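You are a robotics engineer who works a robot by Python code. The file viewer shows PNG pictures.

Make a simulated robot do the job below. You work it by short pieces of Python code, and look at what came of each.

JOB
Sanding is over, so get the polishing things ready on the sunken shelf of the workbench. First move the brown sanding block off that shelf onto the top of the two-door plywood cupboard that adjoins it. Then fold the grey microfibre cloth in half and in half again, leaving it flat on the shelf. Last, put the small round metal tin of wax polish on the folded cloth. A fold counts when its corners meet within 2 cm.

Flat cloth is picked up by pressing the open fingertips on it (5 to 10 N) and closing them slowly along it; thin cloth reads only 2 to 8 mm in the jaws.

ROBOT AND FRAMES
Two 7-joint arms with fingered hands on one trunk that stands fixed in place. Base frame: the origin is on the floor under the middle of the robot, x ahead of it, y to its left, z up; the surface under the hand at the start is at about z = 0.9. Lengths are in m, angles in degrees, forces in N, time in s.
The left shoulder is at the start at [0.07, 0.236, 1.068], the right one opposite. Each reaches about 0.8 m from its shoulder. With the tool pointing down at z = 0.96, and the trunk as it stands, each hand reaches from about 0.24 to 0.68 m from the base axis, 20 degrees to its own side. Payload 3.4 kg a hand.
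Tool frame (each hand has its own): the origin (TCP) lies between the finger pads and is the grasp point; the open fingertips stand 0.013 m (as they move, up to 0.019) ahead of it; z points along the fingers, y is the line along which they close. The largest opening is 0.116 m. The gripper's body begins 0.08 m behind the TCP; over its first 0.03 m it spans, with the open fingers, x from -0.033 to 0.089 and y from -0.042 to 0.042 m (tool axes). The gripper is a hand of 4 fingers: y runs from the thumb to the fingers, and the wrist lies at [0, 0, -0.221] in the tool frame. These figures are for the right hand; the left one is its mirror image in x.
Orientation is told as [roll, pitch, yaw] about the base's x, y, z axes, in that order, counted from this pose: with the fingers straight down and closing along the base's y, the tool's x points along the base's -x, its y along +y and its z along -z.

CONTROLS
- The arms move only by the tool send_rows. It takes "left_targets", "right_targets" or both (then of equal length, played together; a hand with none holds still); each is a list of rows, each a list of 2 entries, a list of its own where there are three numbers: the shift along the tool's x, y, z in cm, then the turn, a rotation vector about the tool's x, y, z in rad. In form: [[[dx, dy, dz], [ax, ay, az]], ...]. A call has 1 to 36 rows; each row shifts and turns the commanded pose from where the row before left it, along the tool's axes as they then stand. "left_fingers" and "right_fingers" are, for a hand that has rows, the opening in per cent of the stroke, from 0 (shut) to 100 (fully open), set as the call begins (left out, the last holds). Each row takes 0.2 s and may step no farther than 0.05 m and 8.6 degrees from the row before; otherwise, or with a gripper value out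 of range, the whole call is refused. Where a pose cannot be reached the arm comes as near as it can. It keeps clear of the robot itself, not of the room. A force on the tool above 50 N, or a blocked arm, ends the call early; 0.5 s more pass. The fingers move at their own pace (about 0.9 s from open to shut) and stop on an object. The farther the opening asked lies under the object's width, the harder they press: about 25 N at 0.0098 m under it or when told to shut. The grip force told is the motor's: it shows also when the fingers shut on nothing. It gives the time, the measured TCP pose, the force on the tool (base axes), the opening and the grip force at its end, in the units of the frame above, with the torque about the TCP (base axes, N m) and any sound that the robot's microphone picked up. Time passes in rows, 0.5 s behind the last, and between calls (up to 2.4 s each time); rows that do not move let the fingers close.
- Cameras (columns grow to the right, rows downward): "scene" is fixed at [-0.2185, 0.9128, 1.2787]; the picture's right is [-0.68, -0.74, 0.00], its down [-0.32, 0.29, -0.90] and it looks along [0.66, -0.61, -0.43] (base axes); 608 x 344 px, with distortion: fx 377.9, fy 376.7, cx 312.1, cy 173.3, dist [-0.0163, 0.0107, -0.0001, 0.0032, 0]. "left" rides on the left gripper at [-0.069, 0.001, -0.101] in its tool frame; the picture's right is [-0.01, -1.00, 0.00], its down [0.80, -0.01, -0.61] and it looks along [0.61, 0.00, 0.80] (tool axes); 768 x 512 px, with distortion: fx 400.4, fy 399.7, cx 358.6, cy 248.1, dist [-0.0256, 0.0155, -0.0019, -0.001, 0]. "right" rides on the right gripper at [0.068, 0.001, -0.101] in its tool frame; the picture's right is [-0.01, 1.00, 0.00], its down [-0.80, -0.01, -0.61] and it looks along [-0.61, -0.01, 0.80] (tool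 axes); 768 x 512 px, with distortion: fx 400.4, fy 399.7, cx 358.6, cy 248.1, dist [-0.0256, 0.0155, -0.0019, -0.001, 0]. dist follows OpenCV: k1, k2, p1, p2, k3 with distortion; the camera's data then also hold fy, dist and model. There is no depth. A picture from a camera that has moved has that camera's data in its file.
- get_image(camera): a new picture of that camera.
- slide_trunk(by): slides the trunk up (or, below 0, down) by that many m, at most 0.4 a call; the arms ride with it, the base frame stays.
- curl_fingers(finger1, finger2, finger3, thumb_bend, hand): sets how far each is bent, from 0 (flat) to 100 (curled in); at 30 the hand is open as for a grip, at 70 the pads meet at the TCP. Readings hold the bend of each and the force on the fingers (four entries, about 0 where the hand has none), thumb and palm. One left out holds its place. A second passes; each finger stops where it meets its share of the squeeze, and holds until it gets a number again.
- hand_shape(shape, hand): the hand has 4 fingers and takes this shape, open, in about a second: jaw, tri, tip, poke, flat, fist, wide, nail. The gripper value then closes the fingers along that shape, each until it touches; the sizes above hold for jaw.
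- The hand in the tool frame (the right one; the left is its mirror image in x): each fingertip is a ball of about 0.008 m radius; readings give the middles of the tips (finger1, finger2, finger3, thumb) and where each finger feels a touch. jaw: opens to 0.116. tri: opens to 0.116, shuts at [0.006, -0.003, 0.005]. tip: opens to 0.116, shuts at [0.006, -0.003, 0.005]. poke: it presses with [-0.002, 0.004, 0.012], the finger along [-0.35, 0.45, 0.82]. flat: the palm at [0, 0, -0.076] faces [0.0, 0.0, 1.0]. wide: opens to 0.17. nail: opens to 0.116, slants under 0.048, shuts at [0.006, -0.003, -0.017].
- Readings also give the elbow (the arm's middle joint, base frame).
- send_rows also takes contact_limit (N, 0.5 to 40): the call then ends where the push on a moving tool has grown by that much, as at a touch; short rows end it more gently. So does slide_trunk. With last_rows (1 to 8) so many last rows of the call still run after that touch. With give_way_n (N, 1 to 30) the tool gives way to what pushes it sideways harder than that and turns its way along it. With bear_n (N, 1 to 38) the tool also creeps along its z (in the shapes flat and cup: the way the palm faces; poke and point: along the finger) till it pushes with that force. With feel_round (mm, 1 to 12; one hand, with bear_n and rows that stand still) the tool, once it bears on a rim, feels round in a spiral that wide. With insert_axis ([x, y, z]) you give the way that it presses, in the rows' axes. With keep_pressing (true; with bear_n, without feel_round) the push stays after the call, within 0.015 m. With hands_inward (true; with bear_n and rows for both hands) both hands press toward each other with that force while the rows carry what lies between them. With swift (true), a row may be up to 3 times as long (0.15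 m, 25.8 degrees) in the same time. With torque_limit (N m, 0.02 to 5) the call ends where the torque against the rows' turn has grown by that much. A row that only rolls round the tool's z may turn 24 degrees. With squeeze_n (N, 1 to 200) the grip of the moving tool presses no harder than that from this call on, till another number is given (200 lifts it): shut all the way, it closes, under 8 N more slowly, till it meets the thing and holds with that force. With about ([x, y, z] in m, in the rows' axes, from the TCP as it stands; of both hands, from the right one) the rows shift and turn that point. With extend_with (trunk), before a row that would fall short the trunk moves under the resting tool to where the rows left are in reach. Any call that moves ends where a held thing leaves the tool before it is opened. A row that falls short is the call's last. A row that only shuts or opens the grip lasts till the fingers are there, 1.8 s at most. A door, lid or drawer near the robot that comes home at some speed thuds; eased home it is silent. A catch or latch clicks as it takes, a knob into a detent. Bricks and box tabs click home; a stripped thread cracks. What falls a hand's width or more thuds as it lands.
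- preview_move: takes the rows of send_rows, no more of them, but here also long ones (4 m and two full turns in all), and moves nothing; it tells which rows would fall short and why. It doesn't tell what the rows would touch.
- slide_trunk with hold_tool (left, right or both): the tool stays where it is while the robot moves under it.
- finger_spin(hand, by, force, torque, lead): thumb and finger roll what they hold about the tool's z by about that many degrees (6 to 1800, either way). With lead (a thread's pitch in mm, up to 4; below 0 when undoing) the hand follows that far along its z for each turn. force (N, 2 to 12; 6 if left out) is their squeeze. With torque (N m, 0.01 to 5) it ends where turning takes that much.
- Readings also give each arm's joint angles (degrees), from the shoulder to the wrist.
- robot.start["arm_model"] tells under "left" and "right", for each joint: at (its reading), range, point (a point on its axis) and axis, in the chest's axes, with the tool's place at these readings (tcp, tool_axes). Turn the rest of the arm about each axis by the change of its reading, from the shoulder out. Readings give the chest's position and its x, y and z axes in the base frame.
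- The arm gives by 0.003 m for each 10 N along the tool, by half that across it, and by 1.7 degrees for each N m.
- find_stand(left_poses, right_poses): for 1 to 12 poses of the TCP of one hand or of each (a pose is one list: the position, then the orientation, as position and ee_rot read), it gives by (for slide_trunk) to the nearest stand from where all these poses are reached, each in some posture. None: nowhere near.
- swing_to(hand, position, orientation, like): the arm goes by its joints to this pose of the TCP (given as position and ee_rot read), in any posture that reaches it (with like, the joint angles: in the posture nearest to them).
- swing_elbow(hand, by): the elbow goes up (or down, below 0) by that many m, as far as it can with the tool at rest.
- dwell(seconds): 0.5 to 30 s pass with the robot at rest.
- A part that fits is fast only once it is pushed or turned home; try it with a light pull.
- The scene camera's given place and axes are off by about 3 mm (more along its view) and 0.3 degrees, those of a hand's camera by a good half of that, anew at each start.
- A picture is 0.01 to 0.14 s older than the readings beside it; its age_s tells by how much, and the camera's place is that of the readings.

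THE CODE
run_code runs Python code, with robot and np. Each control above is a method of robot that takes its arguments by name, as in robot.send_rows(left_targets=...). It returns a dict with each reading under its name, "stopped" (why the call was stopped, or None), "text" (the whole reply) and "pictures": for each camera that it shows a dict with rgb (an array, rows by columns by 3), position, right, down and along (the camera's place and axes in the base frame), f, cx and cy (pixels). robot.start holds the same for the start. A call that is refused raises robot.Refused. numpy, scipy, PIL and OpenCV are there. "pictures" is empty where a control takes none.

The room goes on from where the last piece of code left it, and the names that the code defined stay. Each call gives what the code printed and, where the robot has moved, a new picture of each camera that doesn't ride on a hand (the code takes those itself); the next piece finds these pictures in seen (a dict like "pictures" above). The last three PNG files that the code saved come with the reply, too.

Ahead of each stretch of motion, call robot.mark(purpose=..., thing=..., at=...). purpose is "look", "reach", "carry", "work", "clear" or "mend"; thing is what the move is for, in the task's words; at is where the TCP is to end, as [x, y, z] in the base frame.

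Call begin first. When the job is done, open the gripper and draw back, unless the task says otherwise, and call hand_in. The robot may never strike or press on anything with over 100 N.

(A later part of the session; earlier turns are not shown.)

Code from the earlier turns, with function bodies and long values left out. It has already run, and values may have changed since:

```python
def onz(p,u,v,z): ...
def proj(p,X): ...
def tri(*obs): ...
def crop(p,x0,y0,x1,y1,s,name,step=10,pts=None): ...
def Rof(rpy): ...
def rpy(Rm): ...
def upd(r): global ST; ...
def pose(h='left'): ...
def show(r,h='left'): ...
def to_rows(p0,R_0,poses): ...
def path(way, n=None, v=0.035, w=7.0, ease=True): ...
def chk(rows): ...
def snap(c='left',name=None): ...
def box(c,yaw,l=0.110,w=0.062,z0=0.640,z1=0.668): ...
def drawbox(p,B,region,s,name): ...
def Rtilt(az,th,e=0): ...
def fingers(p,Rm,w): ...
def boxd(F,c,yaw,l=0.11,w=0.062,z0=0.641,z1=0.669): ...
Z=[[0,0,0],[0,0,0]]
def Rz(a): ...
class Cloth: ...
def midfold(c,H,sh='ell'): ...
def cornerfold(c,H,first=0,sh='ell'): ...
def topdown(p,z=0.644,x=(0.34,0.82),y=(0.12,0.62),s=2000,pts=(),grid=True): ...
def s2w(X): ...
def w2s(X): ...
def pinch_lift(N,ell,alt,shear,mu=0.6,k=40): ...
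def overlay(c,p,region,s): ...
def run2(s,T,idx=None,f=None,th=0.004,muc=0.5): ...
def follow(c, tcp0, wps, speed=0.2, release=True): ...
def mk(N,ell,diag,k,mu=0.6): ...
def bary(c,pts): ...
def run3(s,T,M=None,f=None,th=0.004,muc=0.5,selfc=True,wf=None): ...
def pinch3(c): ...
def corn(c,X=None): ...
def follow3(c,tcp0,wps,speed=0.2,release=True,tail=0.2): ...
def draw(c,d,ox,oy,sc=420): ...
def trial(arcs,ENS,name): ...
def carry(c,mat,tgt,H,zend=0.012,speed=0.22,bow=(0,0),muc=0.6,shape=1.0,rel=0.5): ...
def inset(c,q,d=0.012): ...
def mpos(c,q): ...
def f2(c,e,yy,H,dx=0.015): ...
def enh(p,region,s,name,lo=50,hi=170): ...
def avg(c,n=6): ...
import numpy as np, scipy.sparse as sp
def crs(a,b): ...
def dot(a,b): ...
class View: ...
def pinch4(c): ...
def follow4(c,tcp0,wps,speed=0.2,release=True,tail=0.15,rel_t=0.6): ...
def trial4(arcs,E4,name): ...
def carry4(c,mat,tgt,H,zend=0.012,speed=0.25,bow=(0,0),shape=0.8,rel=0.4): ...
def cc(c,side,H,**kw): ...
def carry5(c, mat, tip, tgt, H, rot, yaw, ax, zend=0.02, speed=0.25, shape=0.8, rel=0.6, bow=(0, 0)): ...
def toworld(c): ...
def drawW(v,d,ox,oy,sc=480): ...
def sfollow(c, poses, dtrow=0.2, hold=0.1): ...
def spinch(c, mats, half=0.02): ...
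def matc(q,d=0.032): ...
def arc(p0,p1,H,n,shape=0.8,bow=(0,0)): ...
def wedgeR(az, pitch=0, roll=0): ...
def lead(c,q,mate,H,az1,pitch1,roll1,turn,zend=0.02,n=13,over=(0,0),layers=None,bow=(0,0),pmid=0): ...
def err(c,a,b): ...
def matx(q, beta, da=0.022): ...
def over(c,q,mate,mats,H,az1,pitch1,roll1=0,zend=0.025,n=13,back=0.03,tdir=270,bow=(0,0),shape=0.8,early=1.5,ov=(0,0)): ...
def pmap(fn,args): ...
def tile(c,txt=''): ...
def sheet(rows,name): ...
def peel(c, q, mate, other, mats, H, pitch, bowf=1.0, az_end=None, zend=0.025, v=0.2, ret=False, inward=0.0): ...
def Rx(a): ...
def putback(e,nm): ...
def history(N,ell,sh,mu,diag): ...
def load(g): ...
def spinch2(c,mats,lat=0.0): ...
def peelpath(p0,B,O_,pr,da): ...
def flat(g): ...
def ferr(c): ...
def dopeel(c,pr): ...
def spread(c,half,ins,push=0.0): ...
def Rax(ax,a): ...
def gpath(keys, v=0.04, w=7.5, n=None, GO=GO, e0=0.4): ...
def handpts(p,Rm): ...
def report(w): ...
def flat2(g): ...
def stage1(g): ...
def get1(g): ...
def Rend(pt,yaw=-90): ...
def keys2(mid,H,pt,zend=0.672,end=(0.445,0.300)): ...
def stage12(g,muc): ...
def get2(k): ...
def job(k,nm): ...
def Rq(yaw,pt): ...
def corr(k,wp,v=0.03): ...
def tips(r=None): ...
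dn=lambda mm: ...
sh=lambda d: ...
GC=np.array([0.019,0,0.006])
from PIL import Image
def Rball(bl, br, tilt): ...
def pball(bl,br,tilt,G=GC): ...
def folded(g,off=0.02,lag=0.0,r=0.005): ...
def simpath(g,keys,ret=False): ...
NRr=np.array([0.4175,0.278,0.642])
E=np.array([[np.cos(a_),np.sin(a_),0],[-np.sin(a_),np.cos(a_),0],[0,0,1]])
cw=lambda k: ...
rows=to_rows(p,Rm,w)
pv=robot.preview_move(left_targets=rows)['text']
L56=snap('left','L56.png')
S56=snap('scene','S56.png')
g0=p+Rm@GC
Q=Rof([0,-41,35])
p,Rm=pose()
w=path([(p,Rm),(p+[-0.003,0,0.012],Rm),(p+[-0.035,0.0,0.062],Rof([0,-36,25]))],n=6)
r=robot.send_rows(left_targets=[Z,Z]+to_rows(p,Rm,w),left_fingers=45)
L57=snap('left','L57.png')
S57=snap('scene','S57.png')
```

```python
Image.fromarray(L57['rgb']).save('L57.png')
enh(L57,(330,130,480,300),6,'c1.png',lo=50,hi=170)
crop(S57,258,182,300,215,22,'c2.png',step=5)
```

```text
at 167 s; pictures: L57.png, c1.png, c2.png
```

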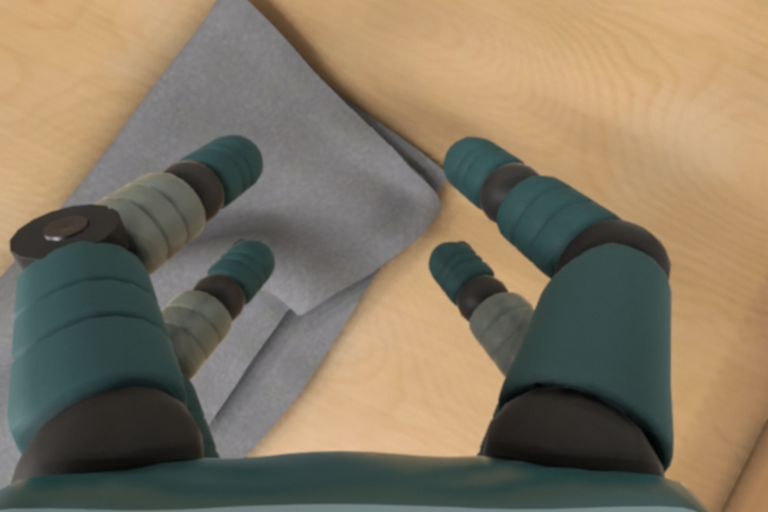

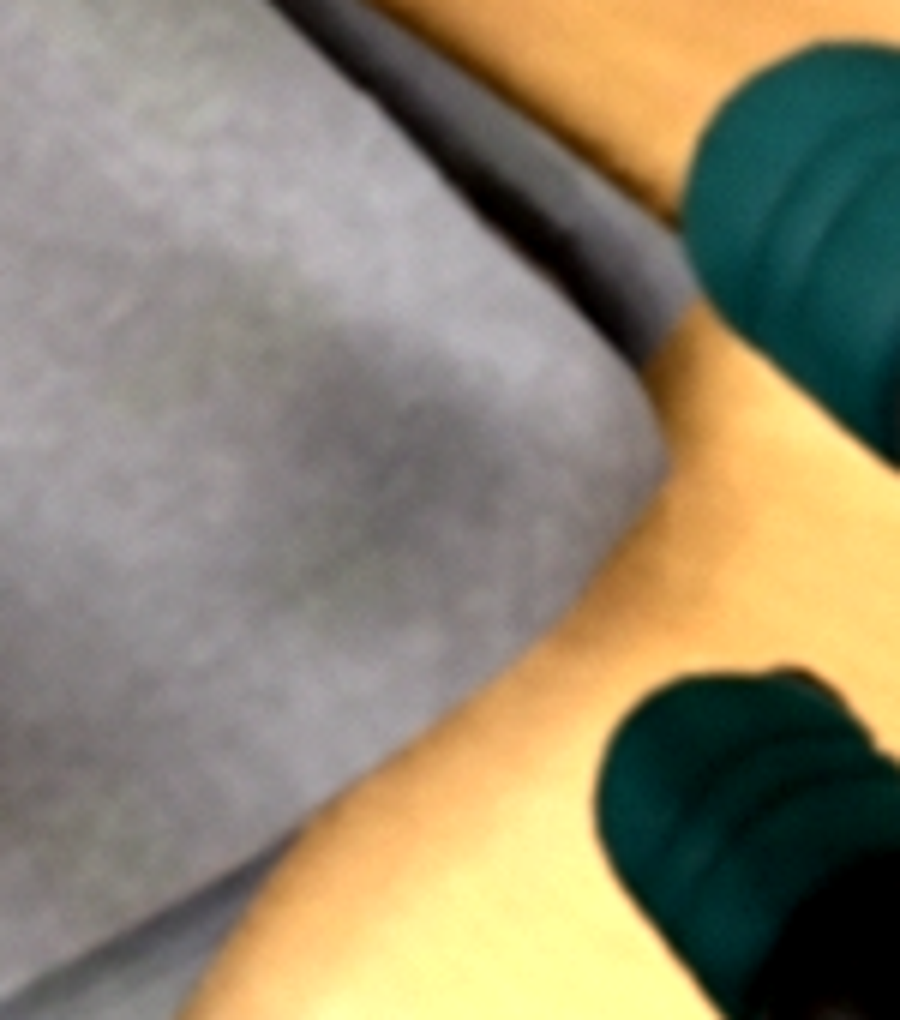

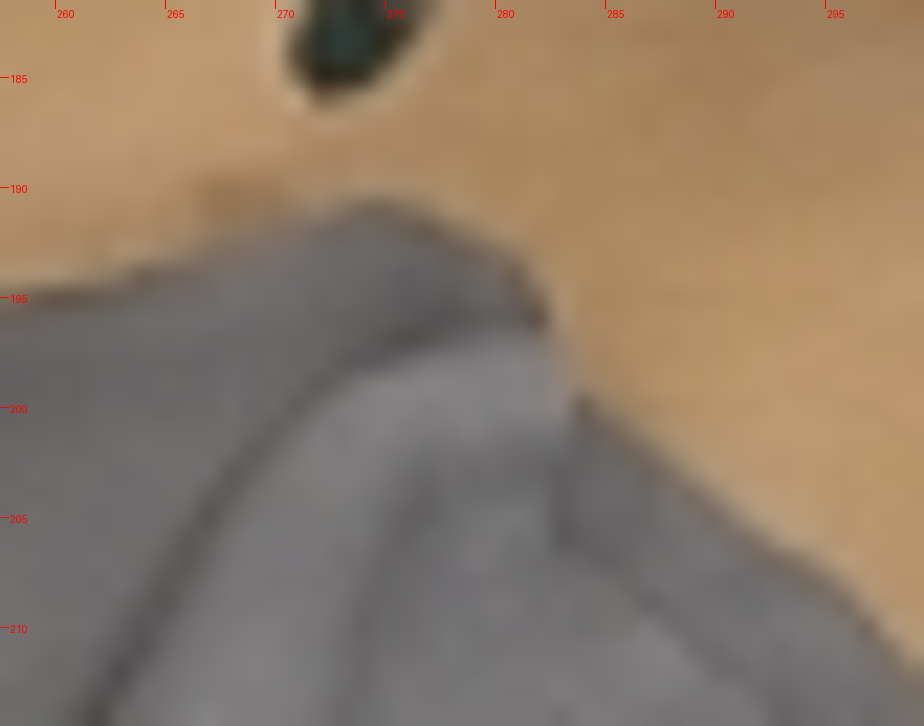

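```python
pts=[]
for nm,(u,v) in dict(f1=(392,146),f2=(420,176),c0=(436,195),c1=(441,207),r1=(425,232),r2=(400,254),r3=(380,268),r4=(335,293),r5=(300,315),FR=(448,180),lo=(350,320)).items():
    out=[]
    for z in(0.643,0.653,0.663):
        P=onz(L57,u,v,z);q=proj(S57,P)[0];out.append(q.round(1));pts.append(q)
    print(nm,onz(L57,u,v,0.653).round(3),[tuple(o) for o in np.array(out).tolist()])
crop(S57,258,182,300,215,22,'c2.png',step=5,pts=pts)
```

```text
f1 [0.734 0.248 0.653] [(267.0, 195.1), (267.3, 192.8), (267.6, 190.5)]
f2 [0.726 0.229 0.653] [(273.2, 194.0), (273.2, 191.8), (273.3, 189.5)]
c0 [0.721 0.217 0.653] [(277.0, 193.4), (276.9, 191.2), (276.8, 189.0)]
c1 [0.716 0.212 0.653] [(279.0, 193.4), (278.8, 191.2), (278.7, 189.0)]
r1 [0.701 0.214 0.653] [(281.4, 195.2), (281.1, 192.9), (280.9, 190.6)]
r2 [0.685 0.22  0.653] [(282.8, 197.7), (282.5, 195.2), (282.1, 192.8)]
r3 [0.674 0.227 0.653] [(283.4, 199.5), (283.1, 197.0), (282.7, 194.5)]
r4 [0.652 0.242 0.653] [(283.9, 203.7), (283.5, 200.9), (283.1, 198.2)]
r5 [0.633 0.254 0.653] [(284.7, 207.2), (284.3, 204.2), (283.8, 201.2)]
FR [0.731 0.214 0.653] [(275.7, 192.2), (275.7, 190.0), (275.7, 187.9)]
lo [0.642 0.229 0.653] [(289.0, 203.4), (288.4, 200.7), (287.8, 197.9)]
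at 167 s; pictures: c2.png
```

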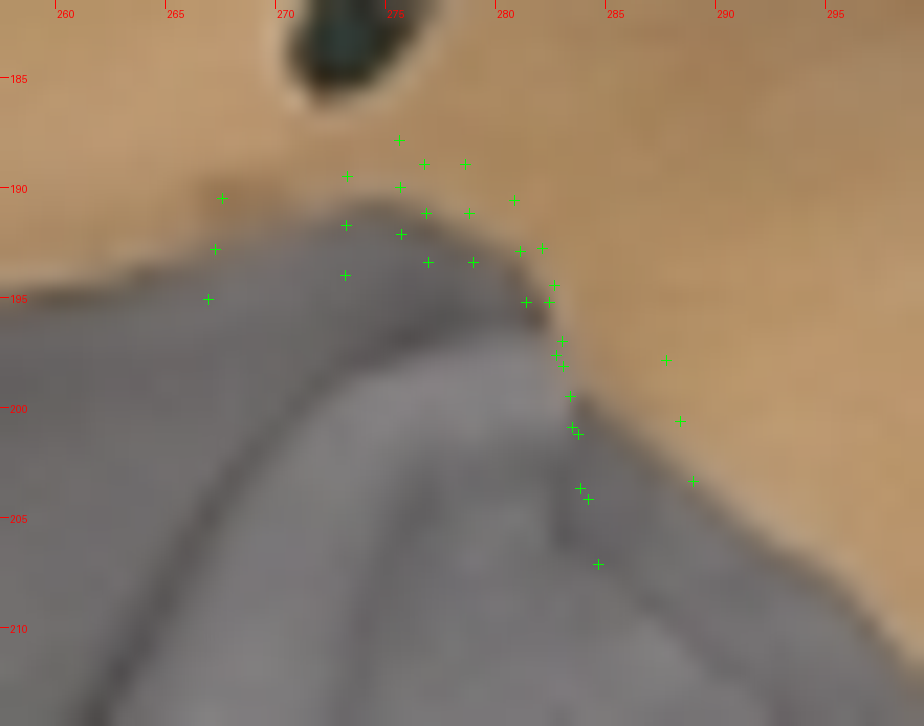

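```python
p,Rm=pose()
Q=Rof([0,0,68])
w=path([(p,Rm),(np.array([0.60,0.255,0.745]),Rof([0,-19,46])),(np.array([0.508,0.262,0.715]),Q)],n=11)
rows=to_rows(p,Rm,w);print(chk(rows))
pv=robot.preview_move(left_targets=rows)['text'];print(pv[:200])
if pv.startswith('every row'):
    robot.mark(purpose='reach',thing='grey microfibre cloth (top near corner)',at=[0.508,0.262,0.715])
    r=robot.send_rows(left_targets=rows,left_fingers=73)
    show(r);print(tips().round(4))
    L58=snap('left','L58.png')
    S58=snap('scene','S58.png');crop(S58,200,150,380,270,5,'S58c.png')
    Image.fromarray(L58['rgb']).save('L58.png')
    topdown(L58,0.646,(0.38,0.66),(0.18,0.44),3400,pts=[t for t in tips()]).save('td1.png')
```

```text
(11, np.float64(1.942293514765101), np.float64(6.060462972257443))
every row is in reach
left fingertips at the last pose, as now bent (base frame): [[0.484, 0.291, 0.71], [0.469, 0.256, 0.71], [0.533, 0.231, 0.71], [0.547, 0.266, 0.71]]
stopped: None t 169.4
   position [0.5078, 0.2629, 0.7149]
   ee_rot [0.0, -0.3, 68.1]
   contact_force [-1.3, 1.0, 0.1]
   gripper_width 0.0857
   grasp_force 0.0
   finger forces [0.0, 0.1, 0.0, 0.0, 0.0, 0.1]
   joint angles [111.7, 51.0, -108.3, 92.6, -77.0, 88.2, 17.4]
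   elbow [0.2525, 0.43, 0.9406]
   chest [0.0016, 0.0001, 0.8767]
  > left joints allow a turn about the tool's z of: [190.0, -160.0]
[[0.4684 0.2993 0.7097]
 [0.4549 0.2636 0.7086]
 [0.5474 0.2271 0.7099]
 [0.5609 0.2633 0.7097]]
at 169 s; pictures: scene, S58c.png, L58.png, td1.png
```

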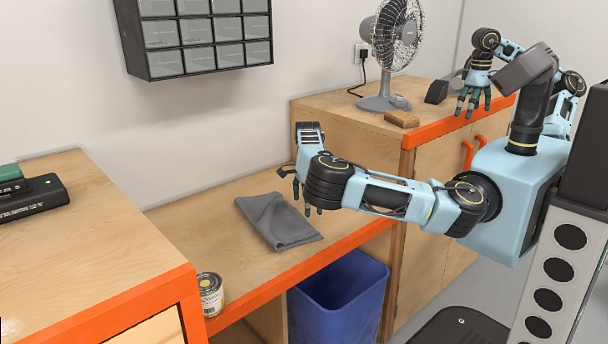

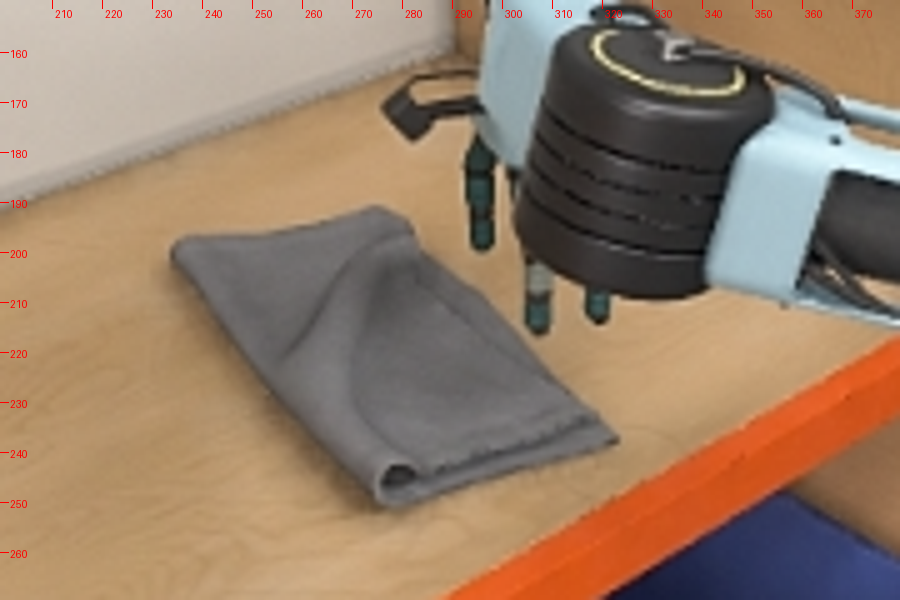

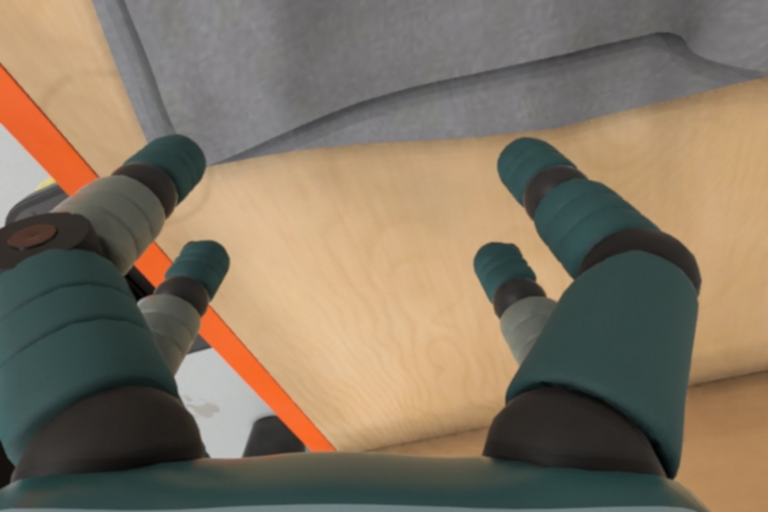

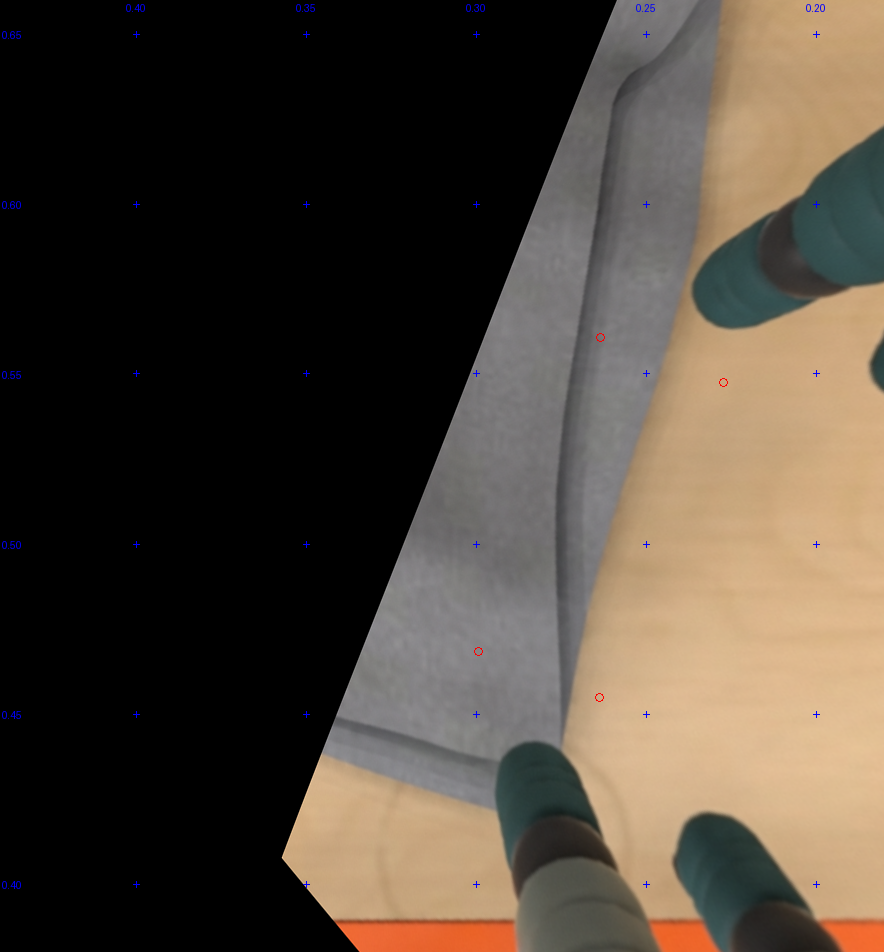

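```python
GO2=np.array([-0.019,0,0.0045])
A1=pball([0.4615,0.2895,0.6528],[0.5555,0.2565,0.6482],-6,GO2)
print(A1[0].round(4),rpy(A1[1]).round(1))
p,Rm=pose()
w=path([(p,Rm),(A1[0]+[0,0,0.015],A1[1]),A1],n=7)
rows=to_rows(p,Rm,w)+[Z,Z];print(chk(rows))
robot.mark(purpose='reach',thing='grey microfibre cloth (top near corner)',at=[float(x) for x in A1[0].round(3)])
r=robot.send_rows(left_targets=rows,left_fingers=72)
show(r);print(tips().round(4),r['left_fingertips'],r.get('left_mean force'),r.get('left_touch'))
L59=snap('left','L59.png')
topdown(L59,0.646,(0.38,0.62),(0.20,0.36),4200,pts=[t for t in tips()]).save('td1.png')
```

```text
[0.5027 0.2555 0.657 ] [ 2.7  6.  70.9]
(9, np.float64(1.0015558794725479), np.float64(1.6837018960761123))
stopped: None t 171.3
   position [0.5024, 0.2536, 0.6588]
   ee_rot [2.4, 6.0, 71.1]
   contact_force [-1.7, 0.7, 4.5]
   gripper_width 0.0835
   grasp_force 0.1
   finger forces [0.0, 0.1, 0.1, 0.0, 0.0, 0.0]
   joint angles [104.1, 50.8, -108.7, 89.7, -74.5, 82.8, 17.0]
   elbow [0.2597, 0.4299, 0.9133]
   chest [0.0015, -0.0007, 0.8775]
  > left joints allow a turn about the tool's z of: [190.0, -160.0]
[[0.4609 0.2875 0.6536]
 [0.4499 0.2521 0.657 ]
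 [0.5425 0.2191 0.6539]
 [0.555  0.2537 0.6504]] [[-0.0191, 0.0501, 0.0053], [0.0181, 0.049, 0.0058], [0.019, -0.0493, 0.0049], [-0.0179, -0.05, 0.0045]] [-0.77, 0.32, 3.61] None
at 171 s; pictures: scene, L59.png, td1.png
```

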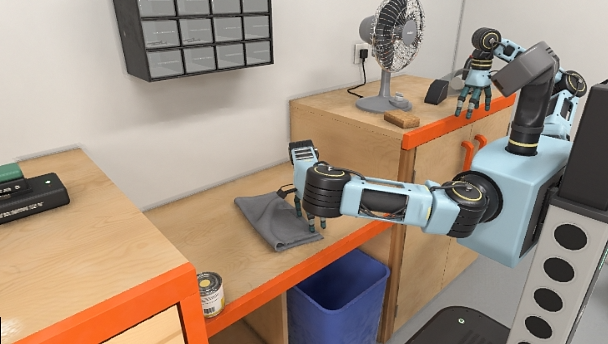

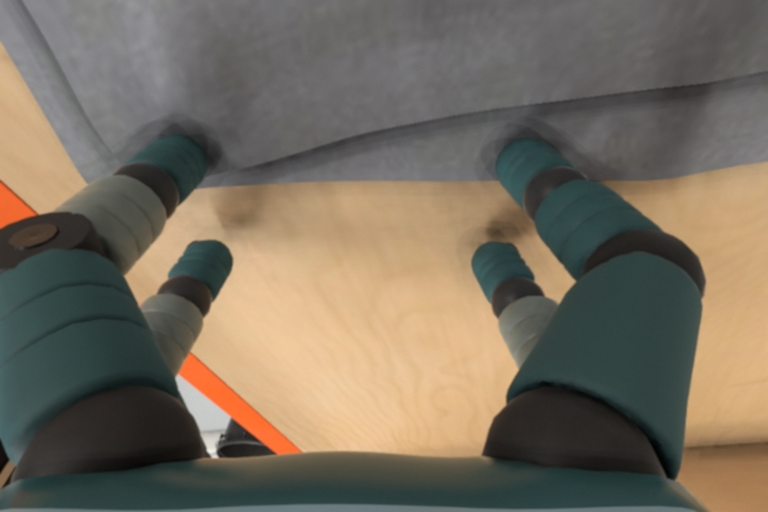

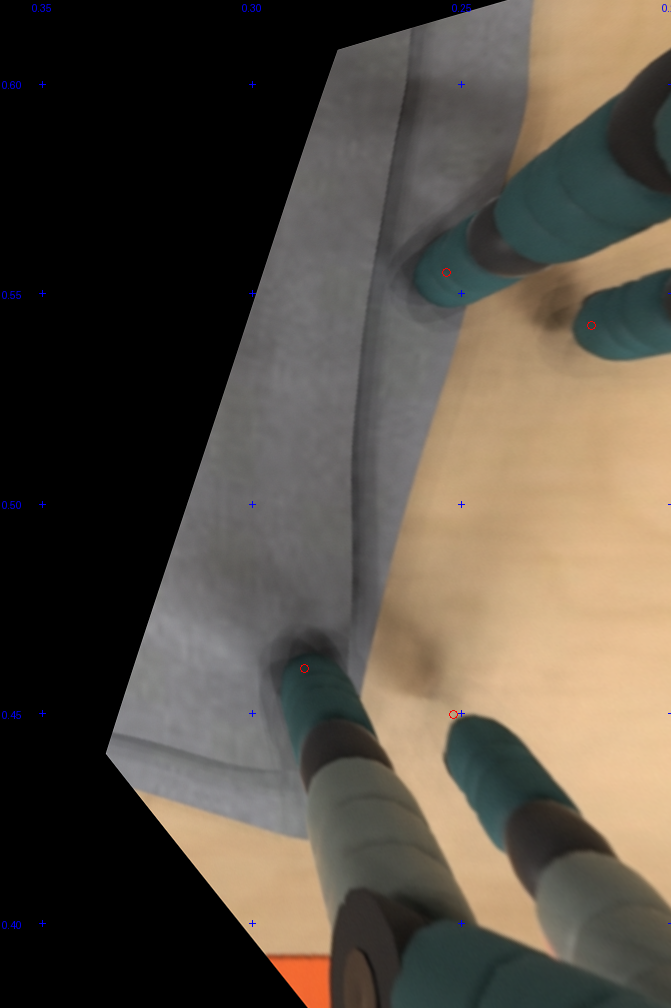

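```python
robot.mark(purpose='work',thing='grey microfibre cloth (slide the top near corner onto its mate)',at=[0.492,0.257,0.658])
r=robot.send_rows(left_targets=[[[0,1.05,0],[0,0,0]],Z,Z,Z],left_fingers=90)
show(r);print(tips().round(4),r['left_fingertips'],r.get('left_mean force'),r.get('left_touch'))
L60=snap('left','L60.png')
S60=snap('scene','S60.png');crop(S60,220,170,350,270,7,'S60c.png')
topdown(L60,0.646,(0.38,0.62),(0.20,0.36),4200,pts=[t for t in tips()]).save('td1.png')
```

```text
stopped: None t 172.7
   position [0.4934, 0.2556, 0.6601]
   ee_rot [2.1, 5.9, 71.0]
   contact_force [-0.2, 0.8, 7.1]
   gripper_width 0.0898
   grasp_force 4.5
   finger forces [0.0, 0.0, 0.1, 0.0, 0.0, 0.0]
   joint angles [104.8, 53.1, -108.8, 93.1, -75.3, 82.8, 18.1]
   elbow [0.253, 0.4398, 0.9177]
   chest [0.0014, -0.0009, 0.8774]
  > left joints allow a turn about the tool's z of: [190.0, -160.0]
[[0.4598 0.2859 0.6527]
 [0.4505 0.2501 0.6565]
 [0.5233 0.2244 0.6538]
 [0.5471 0.2549 0.6493]] [[-0.0184, 0.0414, 0.0071], [0.0187, 0.0385, 0.007], [0.019, -0.0387, 0.0069], [-0.0178, -0.0513, 0.0071]] [-0.38, 0.27, 5.25] None
at 173 s; pictures: scene, S60.png, S60c.png, td1.png
```

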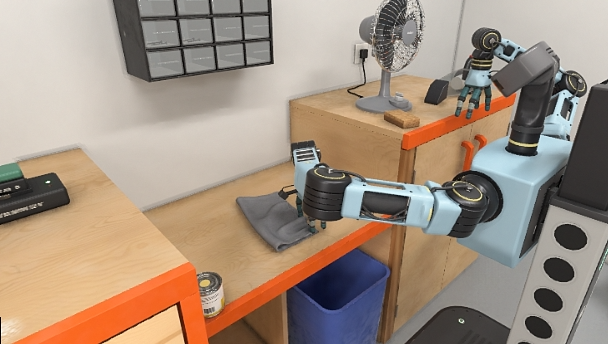

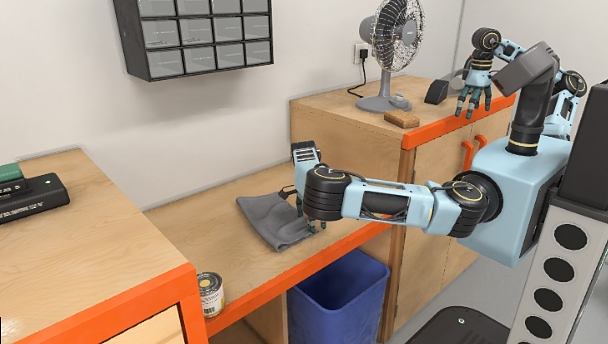

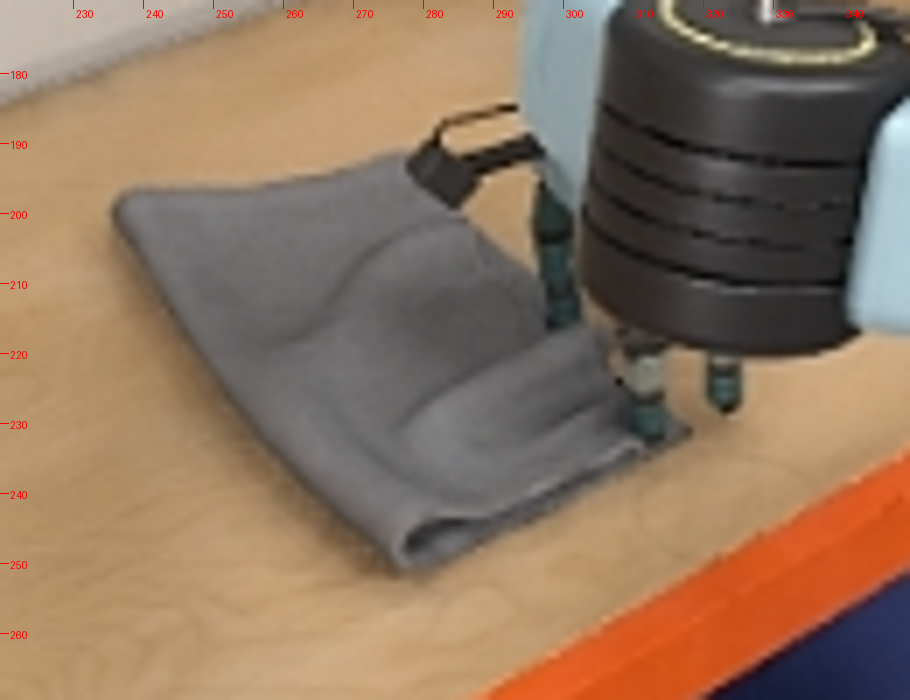

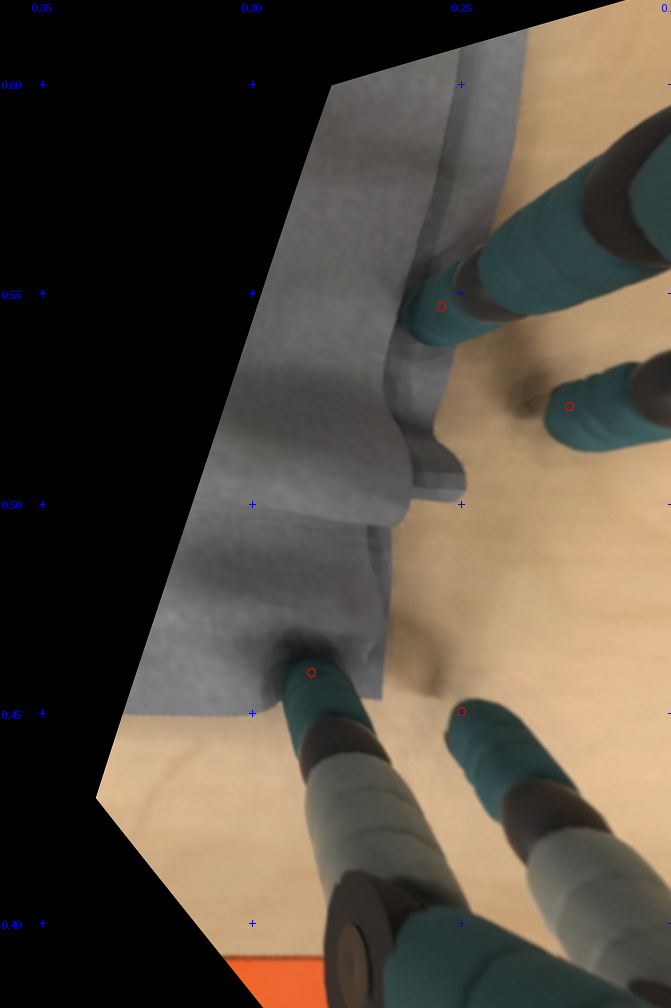

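```python
print([l for l in r['text'].splitlines() if not l.startswith('right')])
r2=robot.get_image(camera='left');print({k:v for k,v in r2.items() if k.startswith('left_')})
L61=r2['pictures']['left']
Image.fromarray(L61['rgb']).save('L61.png')
enh(L61,(60,0,400,230),3,'c1.png',lo=50,hi=170)
```

```text
['t: 172.7', 'left_position: [0.4934, 0.2556, 0.6601]', 'left_ee_rot: [2.1, 5.9, 71.0]', 'left_contact_force: [-0.2, 0.8, 7.1]', 'left_mean force: [-0.38, 0.27, 5.25]', 'left_moment: [0.07, -0.19, -0.02]', 'left_gripper_width: 0.0898', 'left_grasp_force: 4.5', 'left_shape: jaw', 'left_bend: [47.0, 49.0, 49.0, 36.0]', 'left_finger forces: [0.0, 0.0, 0.1, 0.0, 0.0, 0.0]', 'left_fingertips: [[-0.0184, 0.0414, 0.0071], [0.0187, 0.0385, 0.007], [0.019, -0.0387, 0.0069], [-0.0178, -0.0513, 0.0071]]', 'left_joint angles: [104.8, 53.1, -108.8, 93.1, -75.3, 82.8, 18.1]', 'left_elbow: [0.253, 0.4398, 0.9177]', "left joints allow a turn about the tool's z of: [190.0, -160.0]", 'trunk travel left (down, up): [-0.385, 0.555]', 'chest position: [0.0014, -0.0009, 0.8774]', 'chest axes: [[1.0, -0.0001, -0.0013], [0.0001, 1.0, 0.0007], [0.0013, -0.0007, 1.0]]']
{}
at 173 s; pictures: L61.png, c1.png
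```

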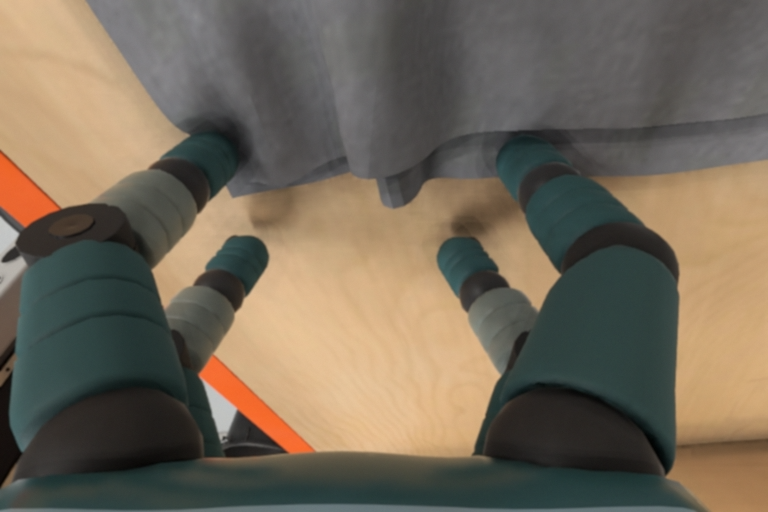

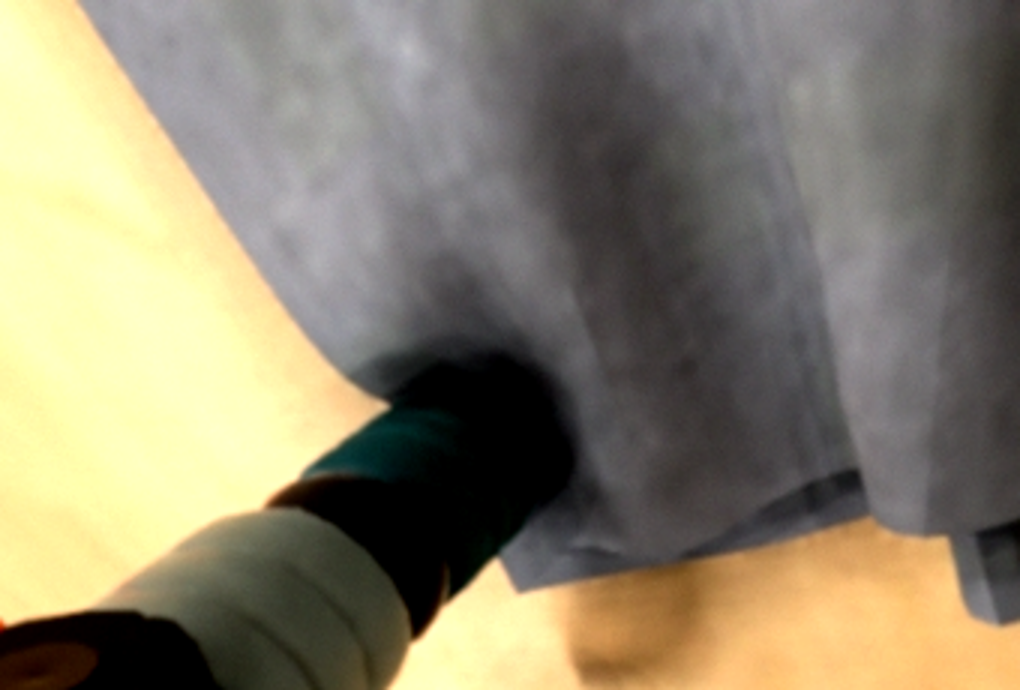

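```python
robot.mark(purpose='mend',thing='grey microfibre cloth (free the near corner)',at=[0.485,0.268,0.70])
p,Rm=pose()
w=path([(p,Rm),(p+[0,0,0.015],Rm),(p+[-0.012,0.012,0.04],Rof([0,3,74]))],n=5)
r=robot.send_rows(left_targets=to_rows(p,Rm,w))
show(r);print(tips().round(4),r['left_fingertips'])
L62=snap('left','L62.png')
S62=snap('scene','S62.png');crop(S62,220,170,350,270,7,'S62c.png')
enh(L62,(60,0,600,260),2,'c1.png',lo=50,hi=170)
topdown(L62,0.646,(0.38,0.62),(0.20,0.38),4200,pts=[t for t in tips()]).save('td1.png')
```

```text
stopped: stopped in row 4 (left hand): the held thing left the tool; the commanded pose is now the measured one t 173.9
   position [0.4924, 0.2574, 0.6736]
   ee_rot [2.7, 6.0, 71.6]
   contact_force [0.6, -0.1, -0.3]
   gripper_width 0.1054
   grasp_force 0.1
   finger forces [0.0, 0.0, 0.1, 0.1, 0.1, 0.0]
   joint angles [106.1, 53.4, -108.8, 93.4, -74.2, 84.2, 18.7]
   elbow [0.2471, 0.4413, 0.9246]
   chest [0.0016, -0.0008, 0.8805]
  > left joints allow a turn about the tool's z of: [190.0, -150.0]
  > stopped in row 4 (left hand): the held thing left the tool; the commanded pose is now the measured one
[[0.4415 0.2949 0.6694]
 [0.4288 0.2586 0.673 ]
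 [0.5421 0.2206 0.6689]
 [0.5547 0.2543 0.6635]] [[-0.0198, 0.06, 0.005], [0.0188, 0.0605, 0.0054], [0.0186, -0.059, 0.0039], [-0.0177, -0.0604, 0.0055]]
at 174 s; pictures: scene, S62c.png, c1.png, td1.png
```

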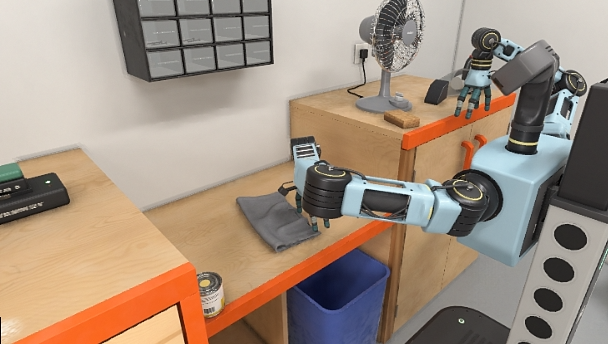

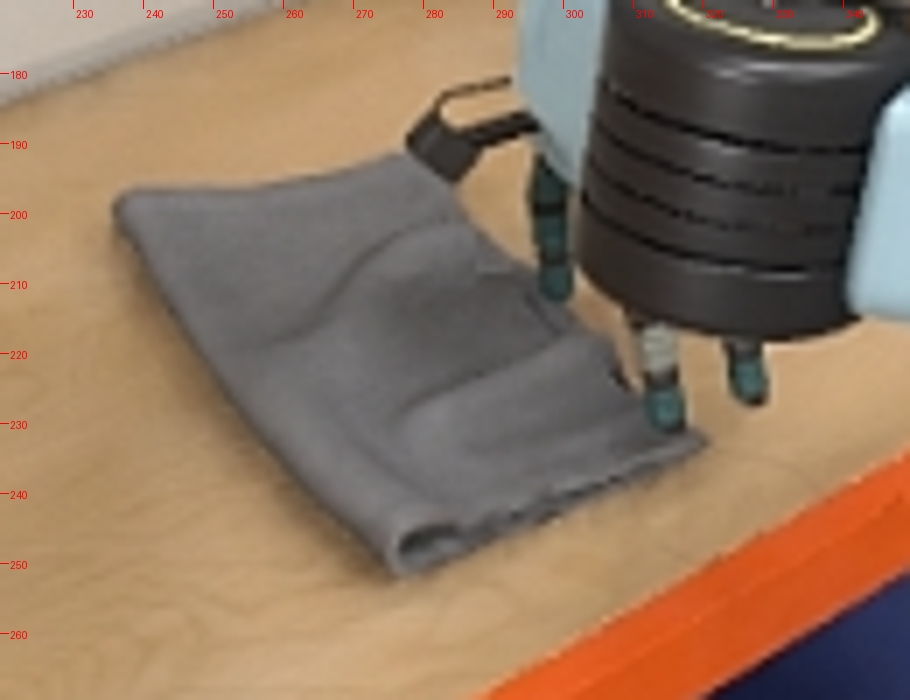

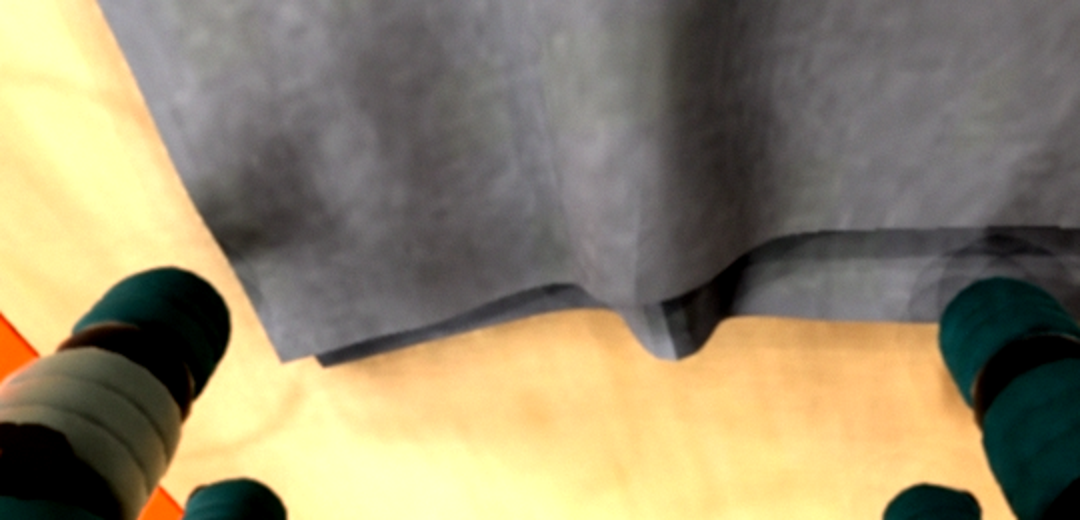

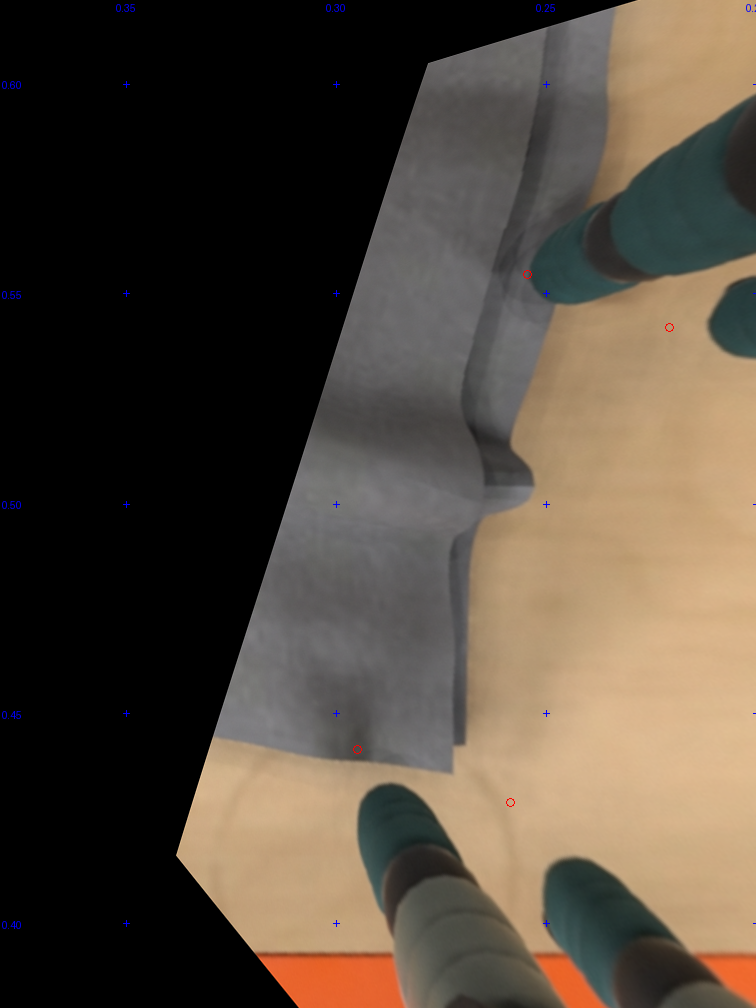

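```python
robot.mark(purpose='mend',thing='grey microfibre cloth (pull the wrinkle out at the near corners)',at=[0.483,0.265,0.662])
p,Rm=pose()
d=np.array([np.cos(np.radians(161)),np.sin(np.radians(161)),0])
b1=np.array([0.4605,0.2925,0.6535])
A1=pball(b1,b1-0.12*d+[0,0,0.010],-6,GO2)
mv=np.array([-0.029,0.009,0])
w=path([(p,Rm),(A1[0]+[0,0,0.008],A1[1]),A1],n=5)+path([A1,(A1[0]+mv,A1[1])],n=6)
rows=to_rows(p,Rm,w)+[Z,Z];print(chk(rows))
r=robot.send_rows(left_targets=rows)
show(r);print(tips().round(4),r['left_fingertips'],r.get('left_mean force'))
L63=snap('left','L63.png')
S63=snap('scene','S63.png');crop(S63,220,170,350,270,7,'S63c.png')
enh(L63,(60,0,768,260),2,'c1.png',lo=50,hi=170)
topdown(S63,0.646,(0.36,0.82),(0.16,0.46),2200).save('td2.png')
```

```text
(13, np.float64(0.7872450174282842), np.float64(2.1588537424039282))
stopped: None t 177.4
   position [0.4833, 0.2628, 0.6651]
   ee_rot [-4.7, 5.7, 70.0]
   contact_force [-0.4, 0.0, 0.7]
   gripper_width 0.1047
   grasp_force 0.1
   finger forces [0.0, 0.0, 0.0, 0.0, 0.0, 0.1]
   joint angles [105.8, 61.5, -108.2, 103.0, -79.8, 77.6, 19.6]
   elbow [0.2207, 0.4649, 0.9121]
   chest [0.0018, -0.0002, 0.8798]
  > left joints allow a turn about the tool's z of: [190.0, -150.0]
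[[0.4339 0.3007 0.6533]
 [0.4203 0.2647 0.6567]
 [0.5326 0.2253 0.6679]
 [0.5463 0.2586 0.6628]] [[-0.0198, 0.06, 0.005], [0.0188, 0.0605, 0.0054], [0.0186, -0.059, 0.0039], [-0.0177, -0.0604, 0.0055]] [0.43, 0.02, 1.37]
at 177 s; pictures: scene, S63c.png, c1.png, td2.png
```

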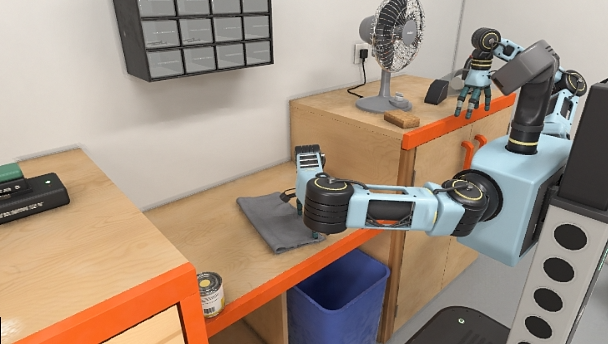

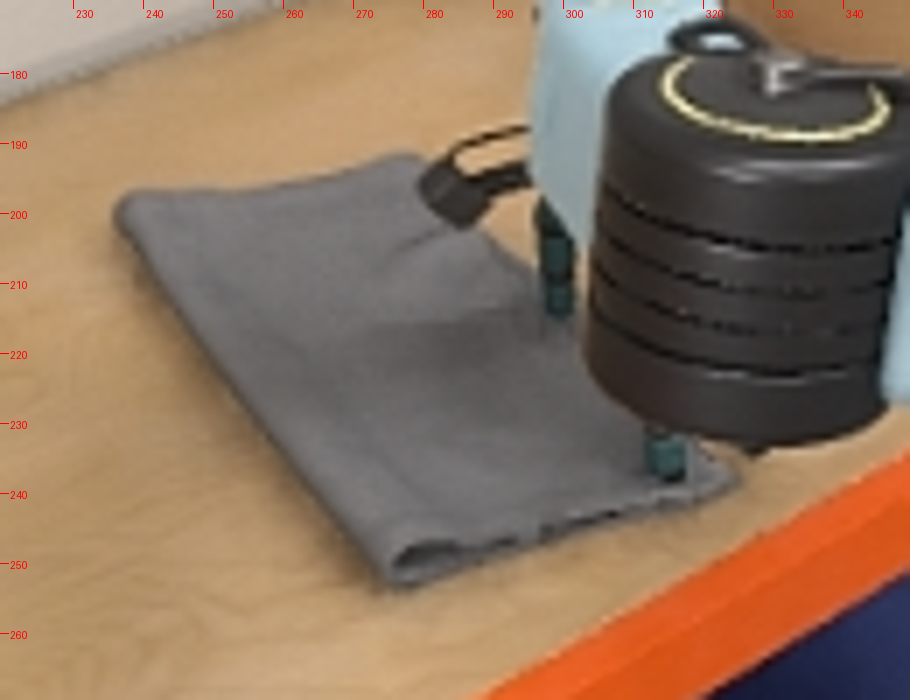

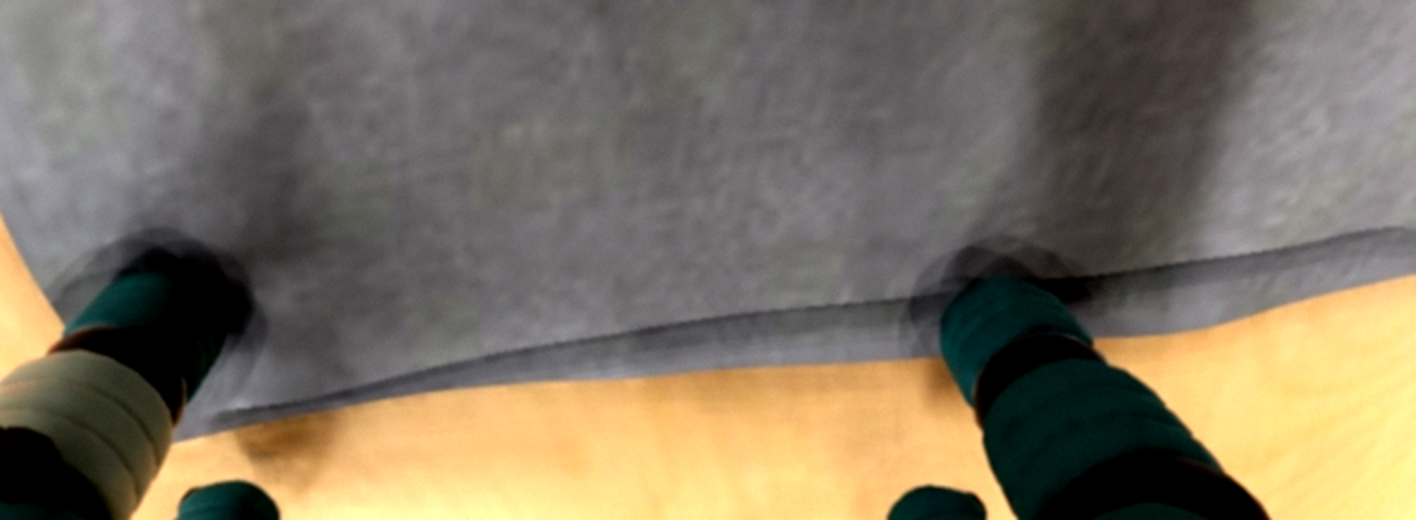

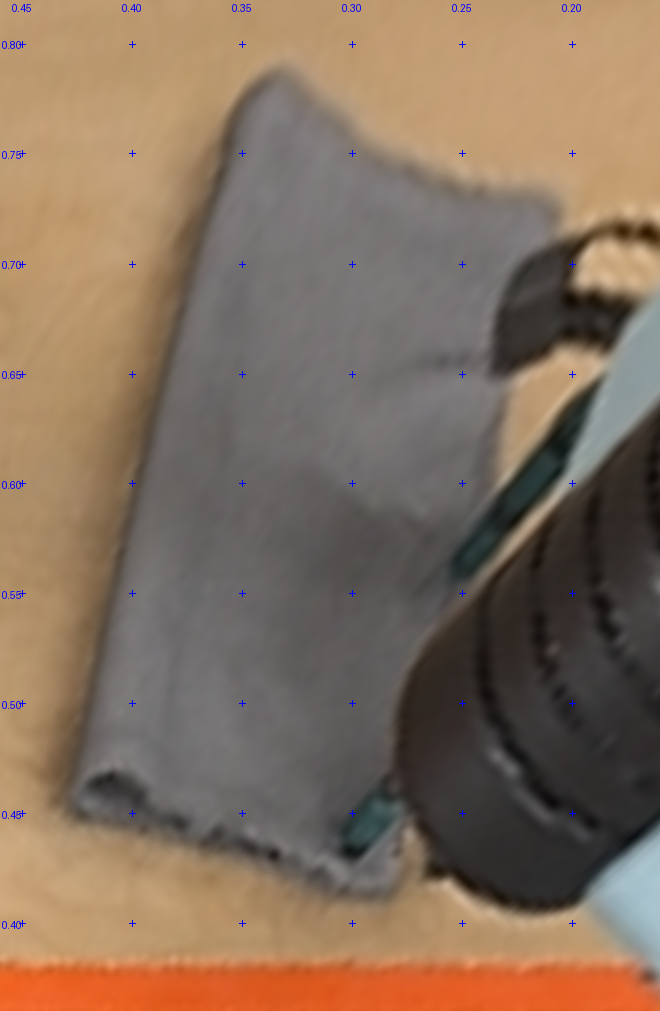

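```python
robot.mark(purpose='reach',thing='grey microfibre cloth (far corners)',at=[0.655,0.235,0.715])
p,Rm=pose()
w=path([(p,Rm),(p+[0.0,0,0.015],Rm),(p+[0.025,-0.004,0.045],Rof([0,0,72]))],n=4)
r=robot.send_rows(left_targets=to_rows(p,Rm,w),left_fingers=70);upd(r)
L64=snap('left','L64.png')
p,Rm=pose()
Q=Rof([0,-22,66])
w=path([(p,Rm),(np.array([0.65,0.235,0.715]),Q)],n=8)
rows=to_rows(p,Rm,w);print(chk(rows))
pv=robot.preview_move(left_targets=rows)['text'];print(pv[:200])
if pv.startswith('every row'):
    r=robot.send_rows(left_targets=rows)
    show(r);print(tips().round(4))
L65=snap('left','L65.png')
S65=snap('scene','S65.png');crop(S65,220,170,350,270,7,'S65c.png')
topdown(L64,0.646,(0.38,0.62),(0.20,0.38),4200).save('td1.png')
topdown(L65,0.646,(0.54,0.80),(0.16,0.38),3800,pts=[t for t in tips()]).save('td2.png')
```

```text
(8, np.float64(2.1574812339063802), np.float64(3.414059510233442))
every row is in reach
left fingertips at the last pose, as now bent (base frame): [[0.614, 0.273, 0.718], [0.6, 0.241, 0.704], [0.686, 0.202, 0.704], [0.701, 0.234, 0.718]]
stopped: None t 180.9
   position [0.6485, 0.2335, 0.7156]
   ee_rot [0.6, -21.9, 65.7]
   contact_force [-0.2, 0.1, 0.5]
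   gripper_width 0.0811
   grasp_force 0.0
   finger forces [0.0, 0.0, 0.0, 0.0, 0.1, 0.1]
   joint angles [102.9, 15.6, -110.2, 47.6, -91.4, 88.9, 5.8]
   elbow [0.3364, 0.285, 0.9313]
   chest [0.0031, -0.0011, 0.8806]
  > left joints allow a turn about the tool's z of: [170.0, -160.0]
[[0.6115 0.2706 0.7197]
 [0.597  0.2382 0.7054]
 [0.6859 0.1996 0.7039]
 [0.6996 0.2309 0.7177]]
at 181 s; pictures: scene, S65c.png, td1.png, td2.png
```

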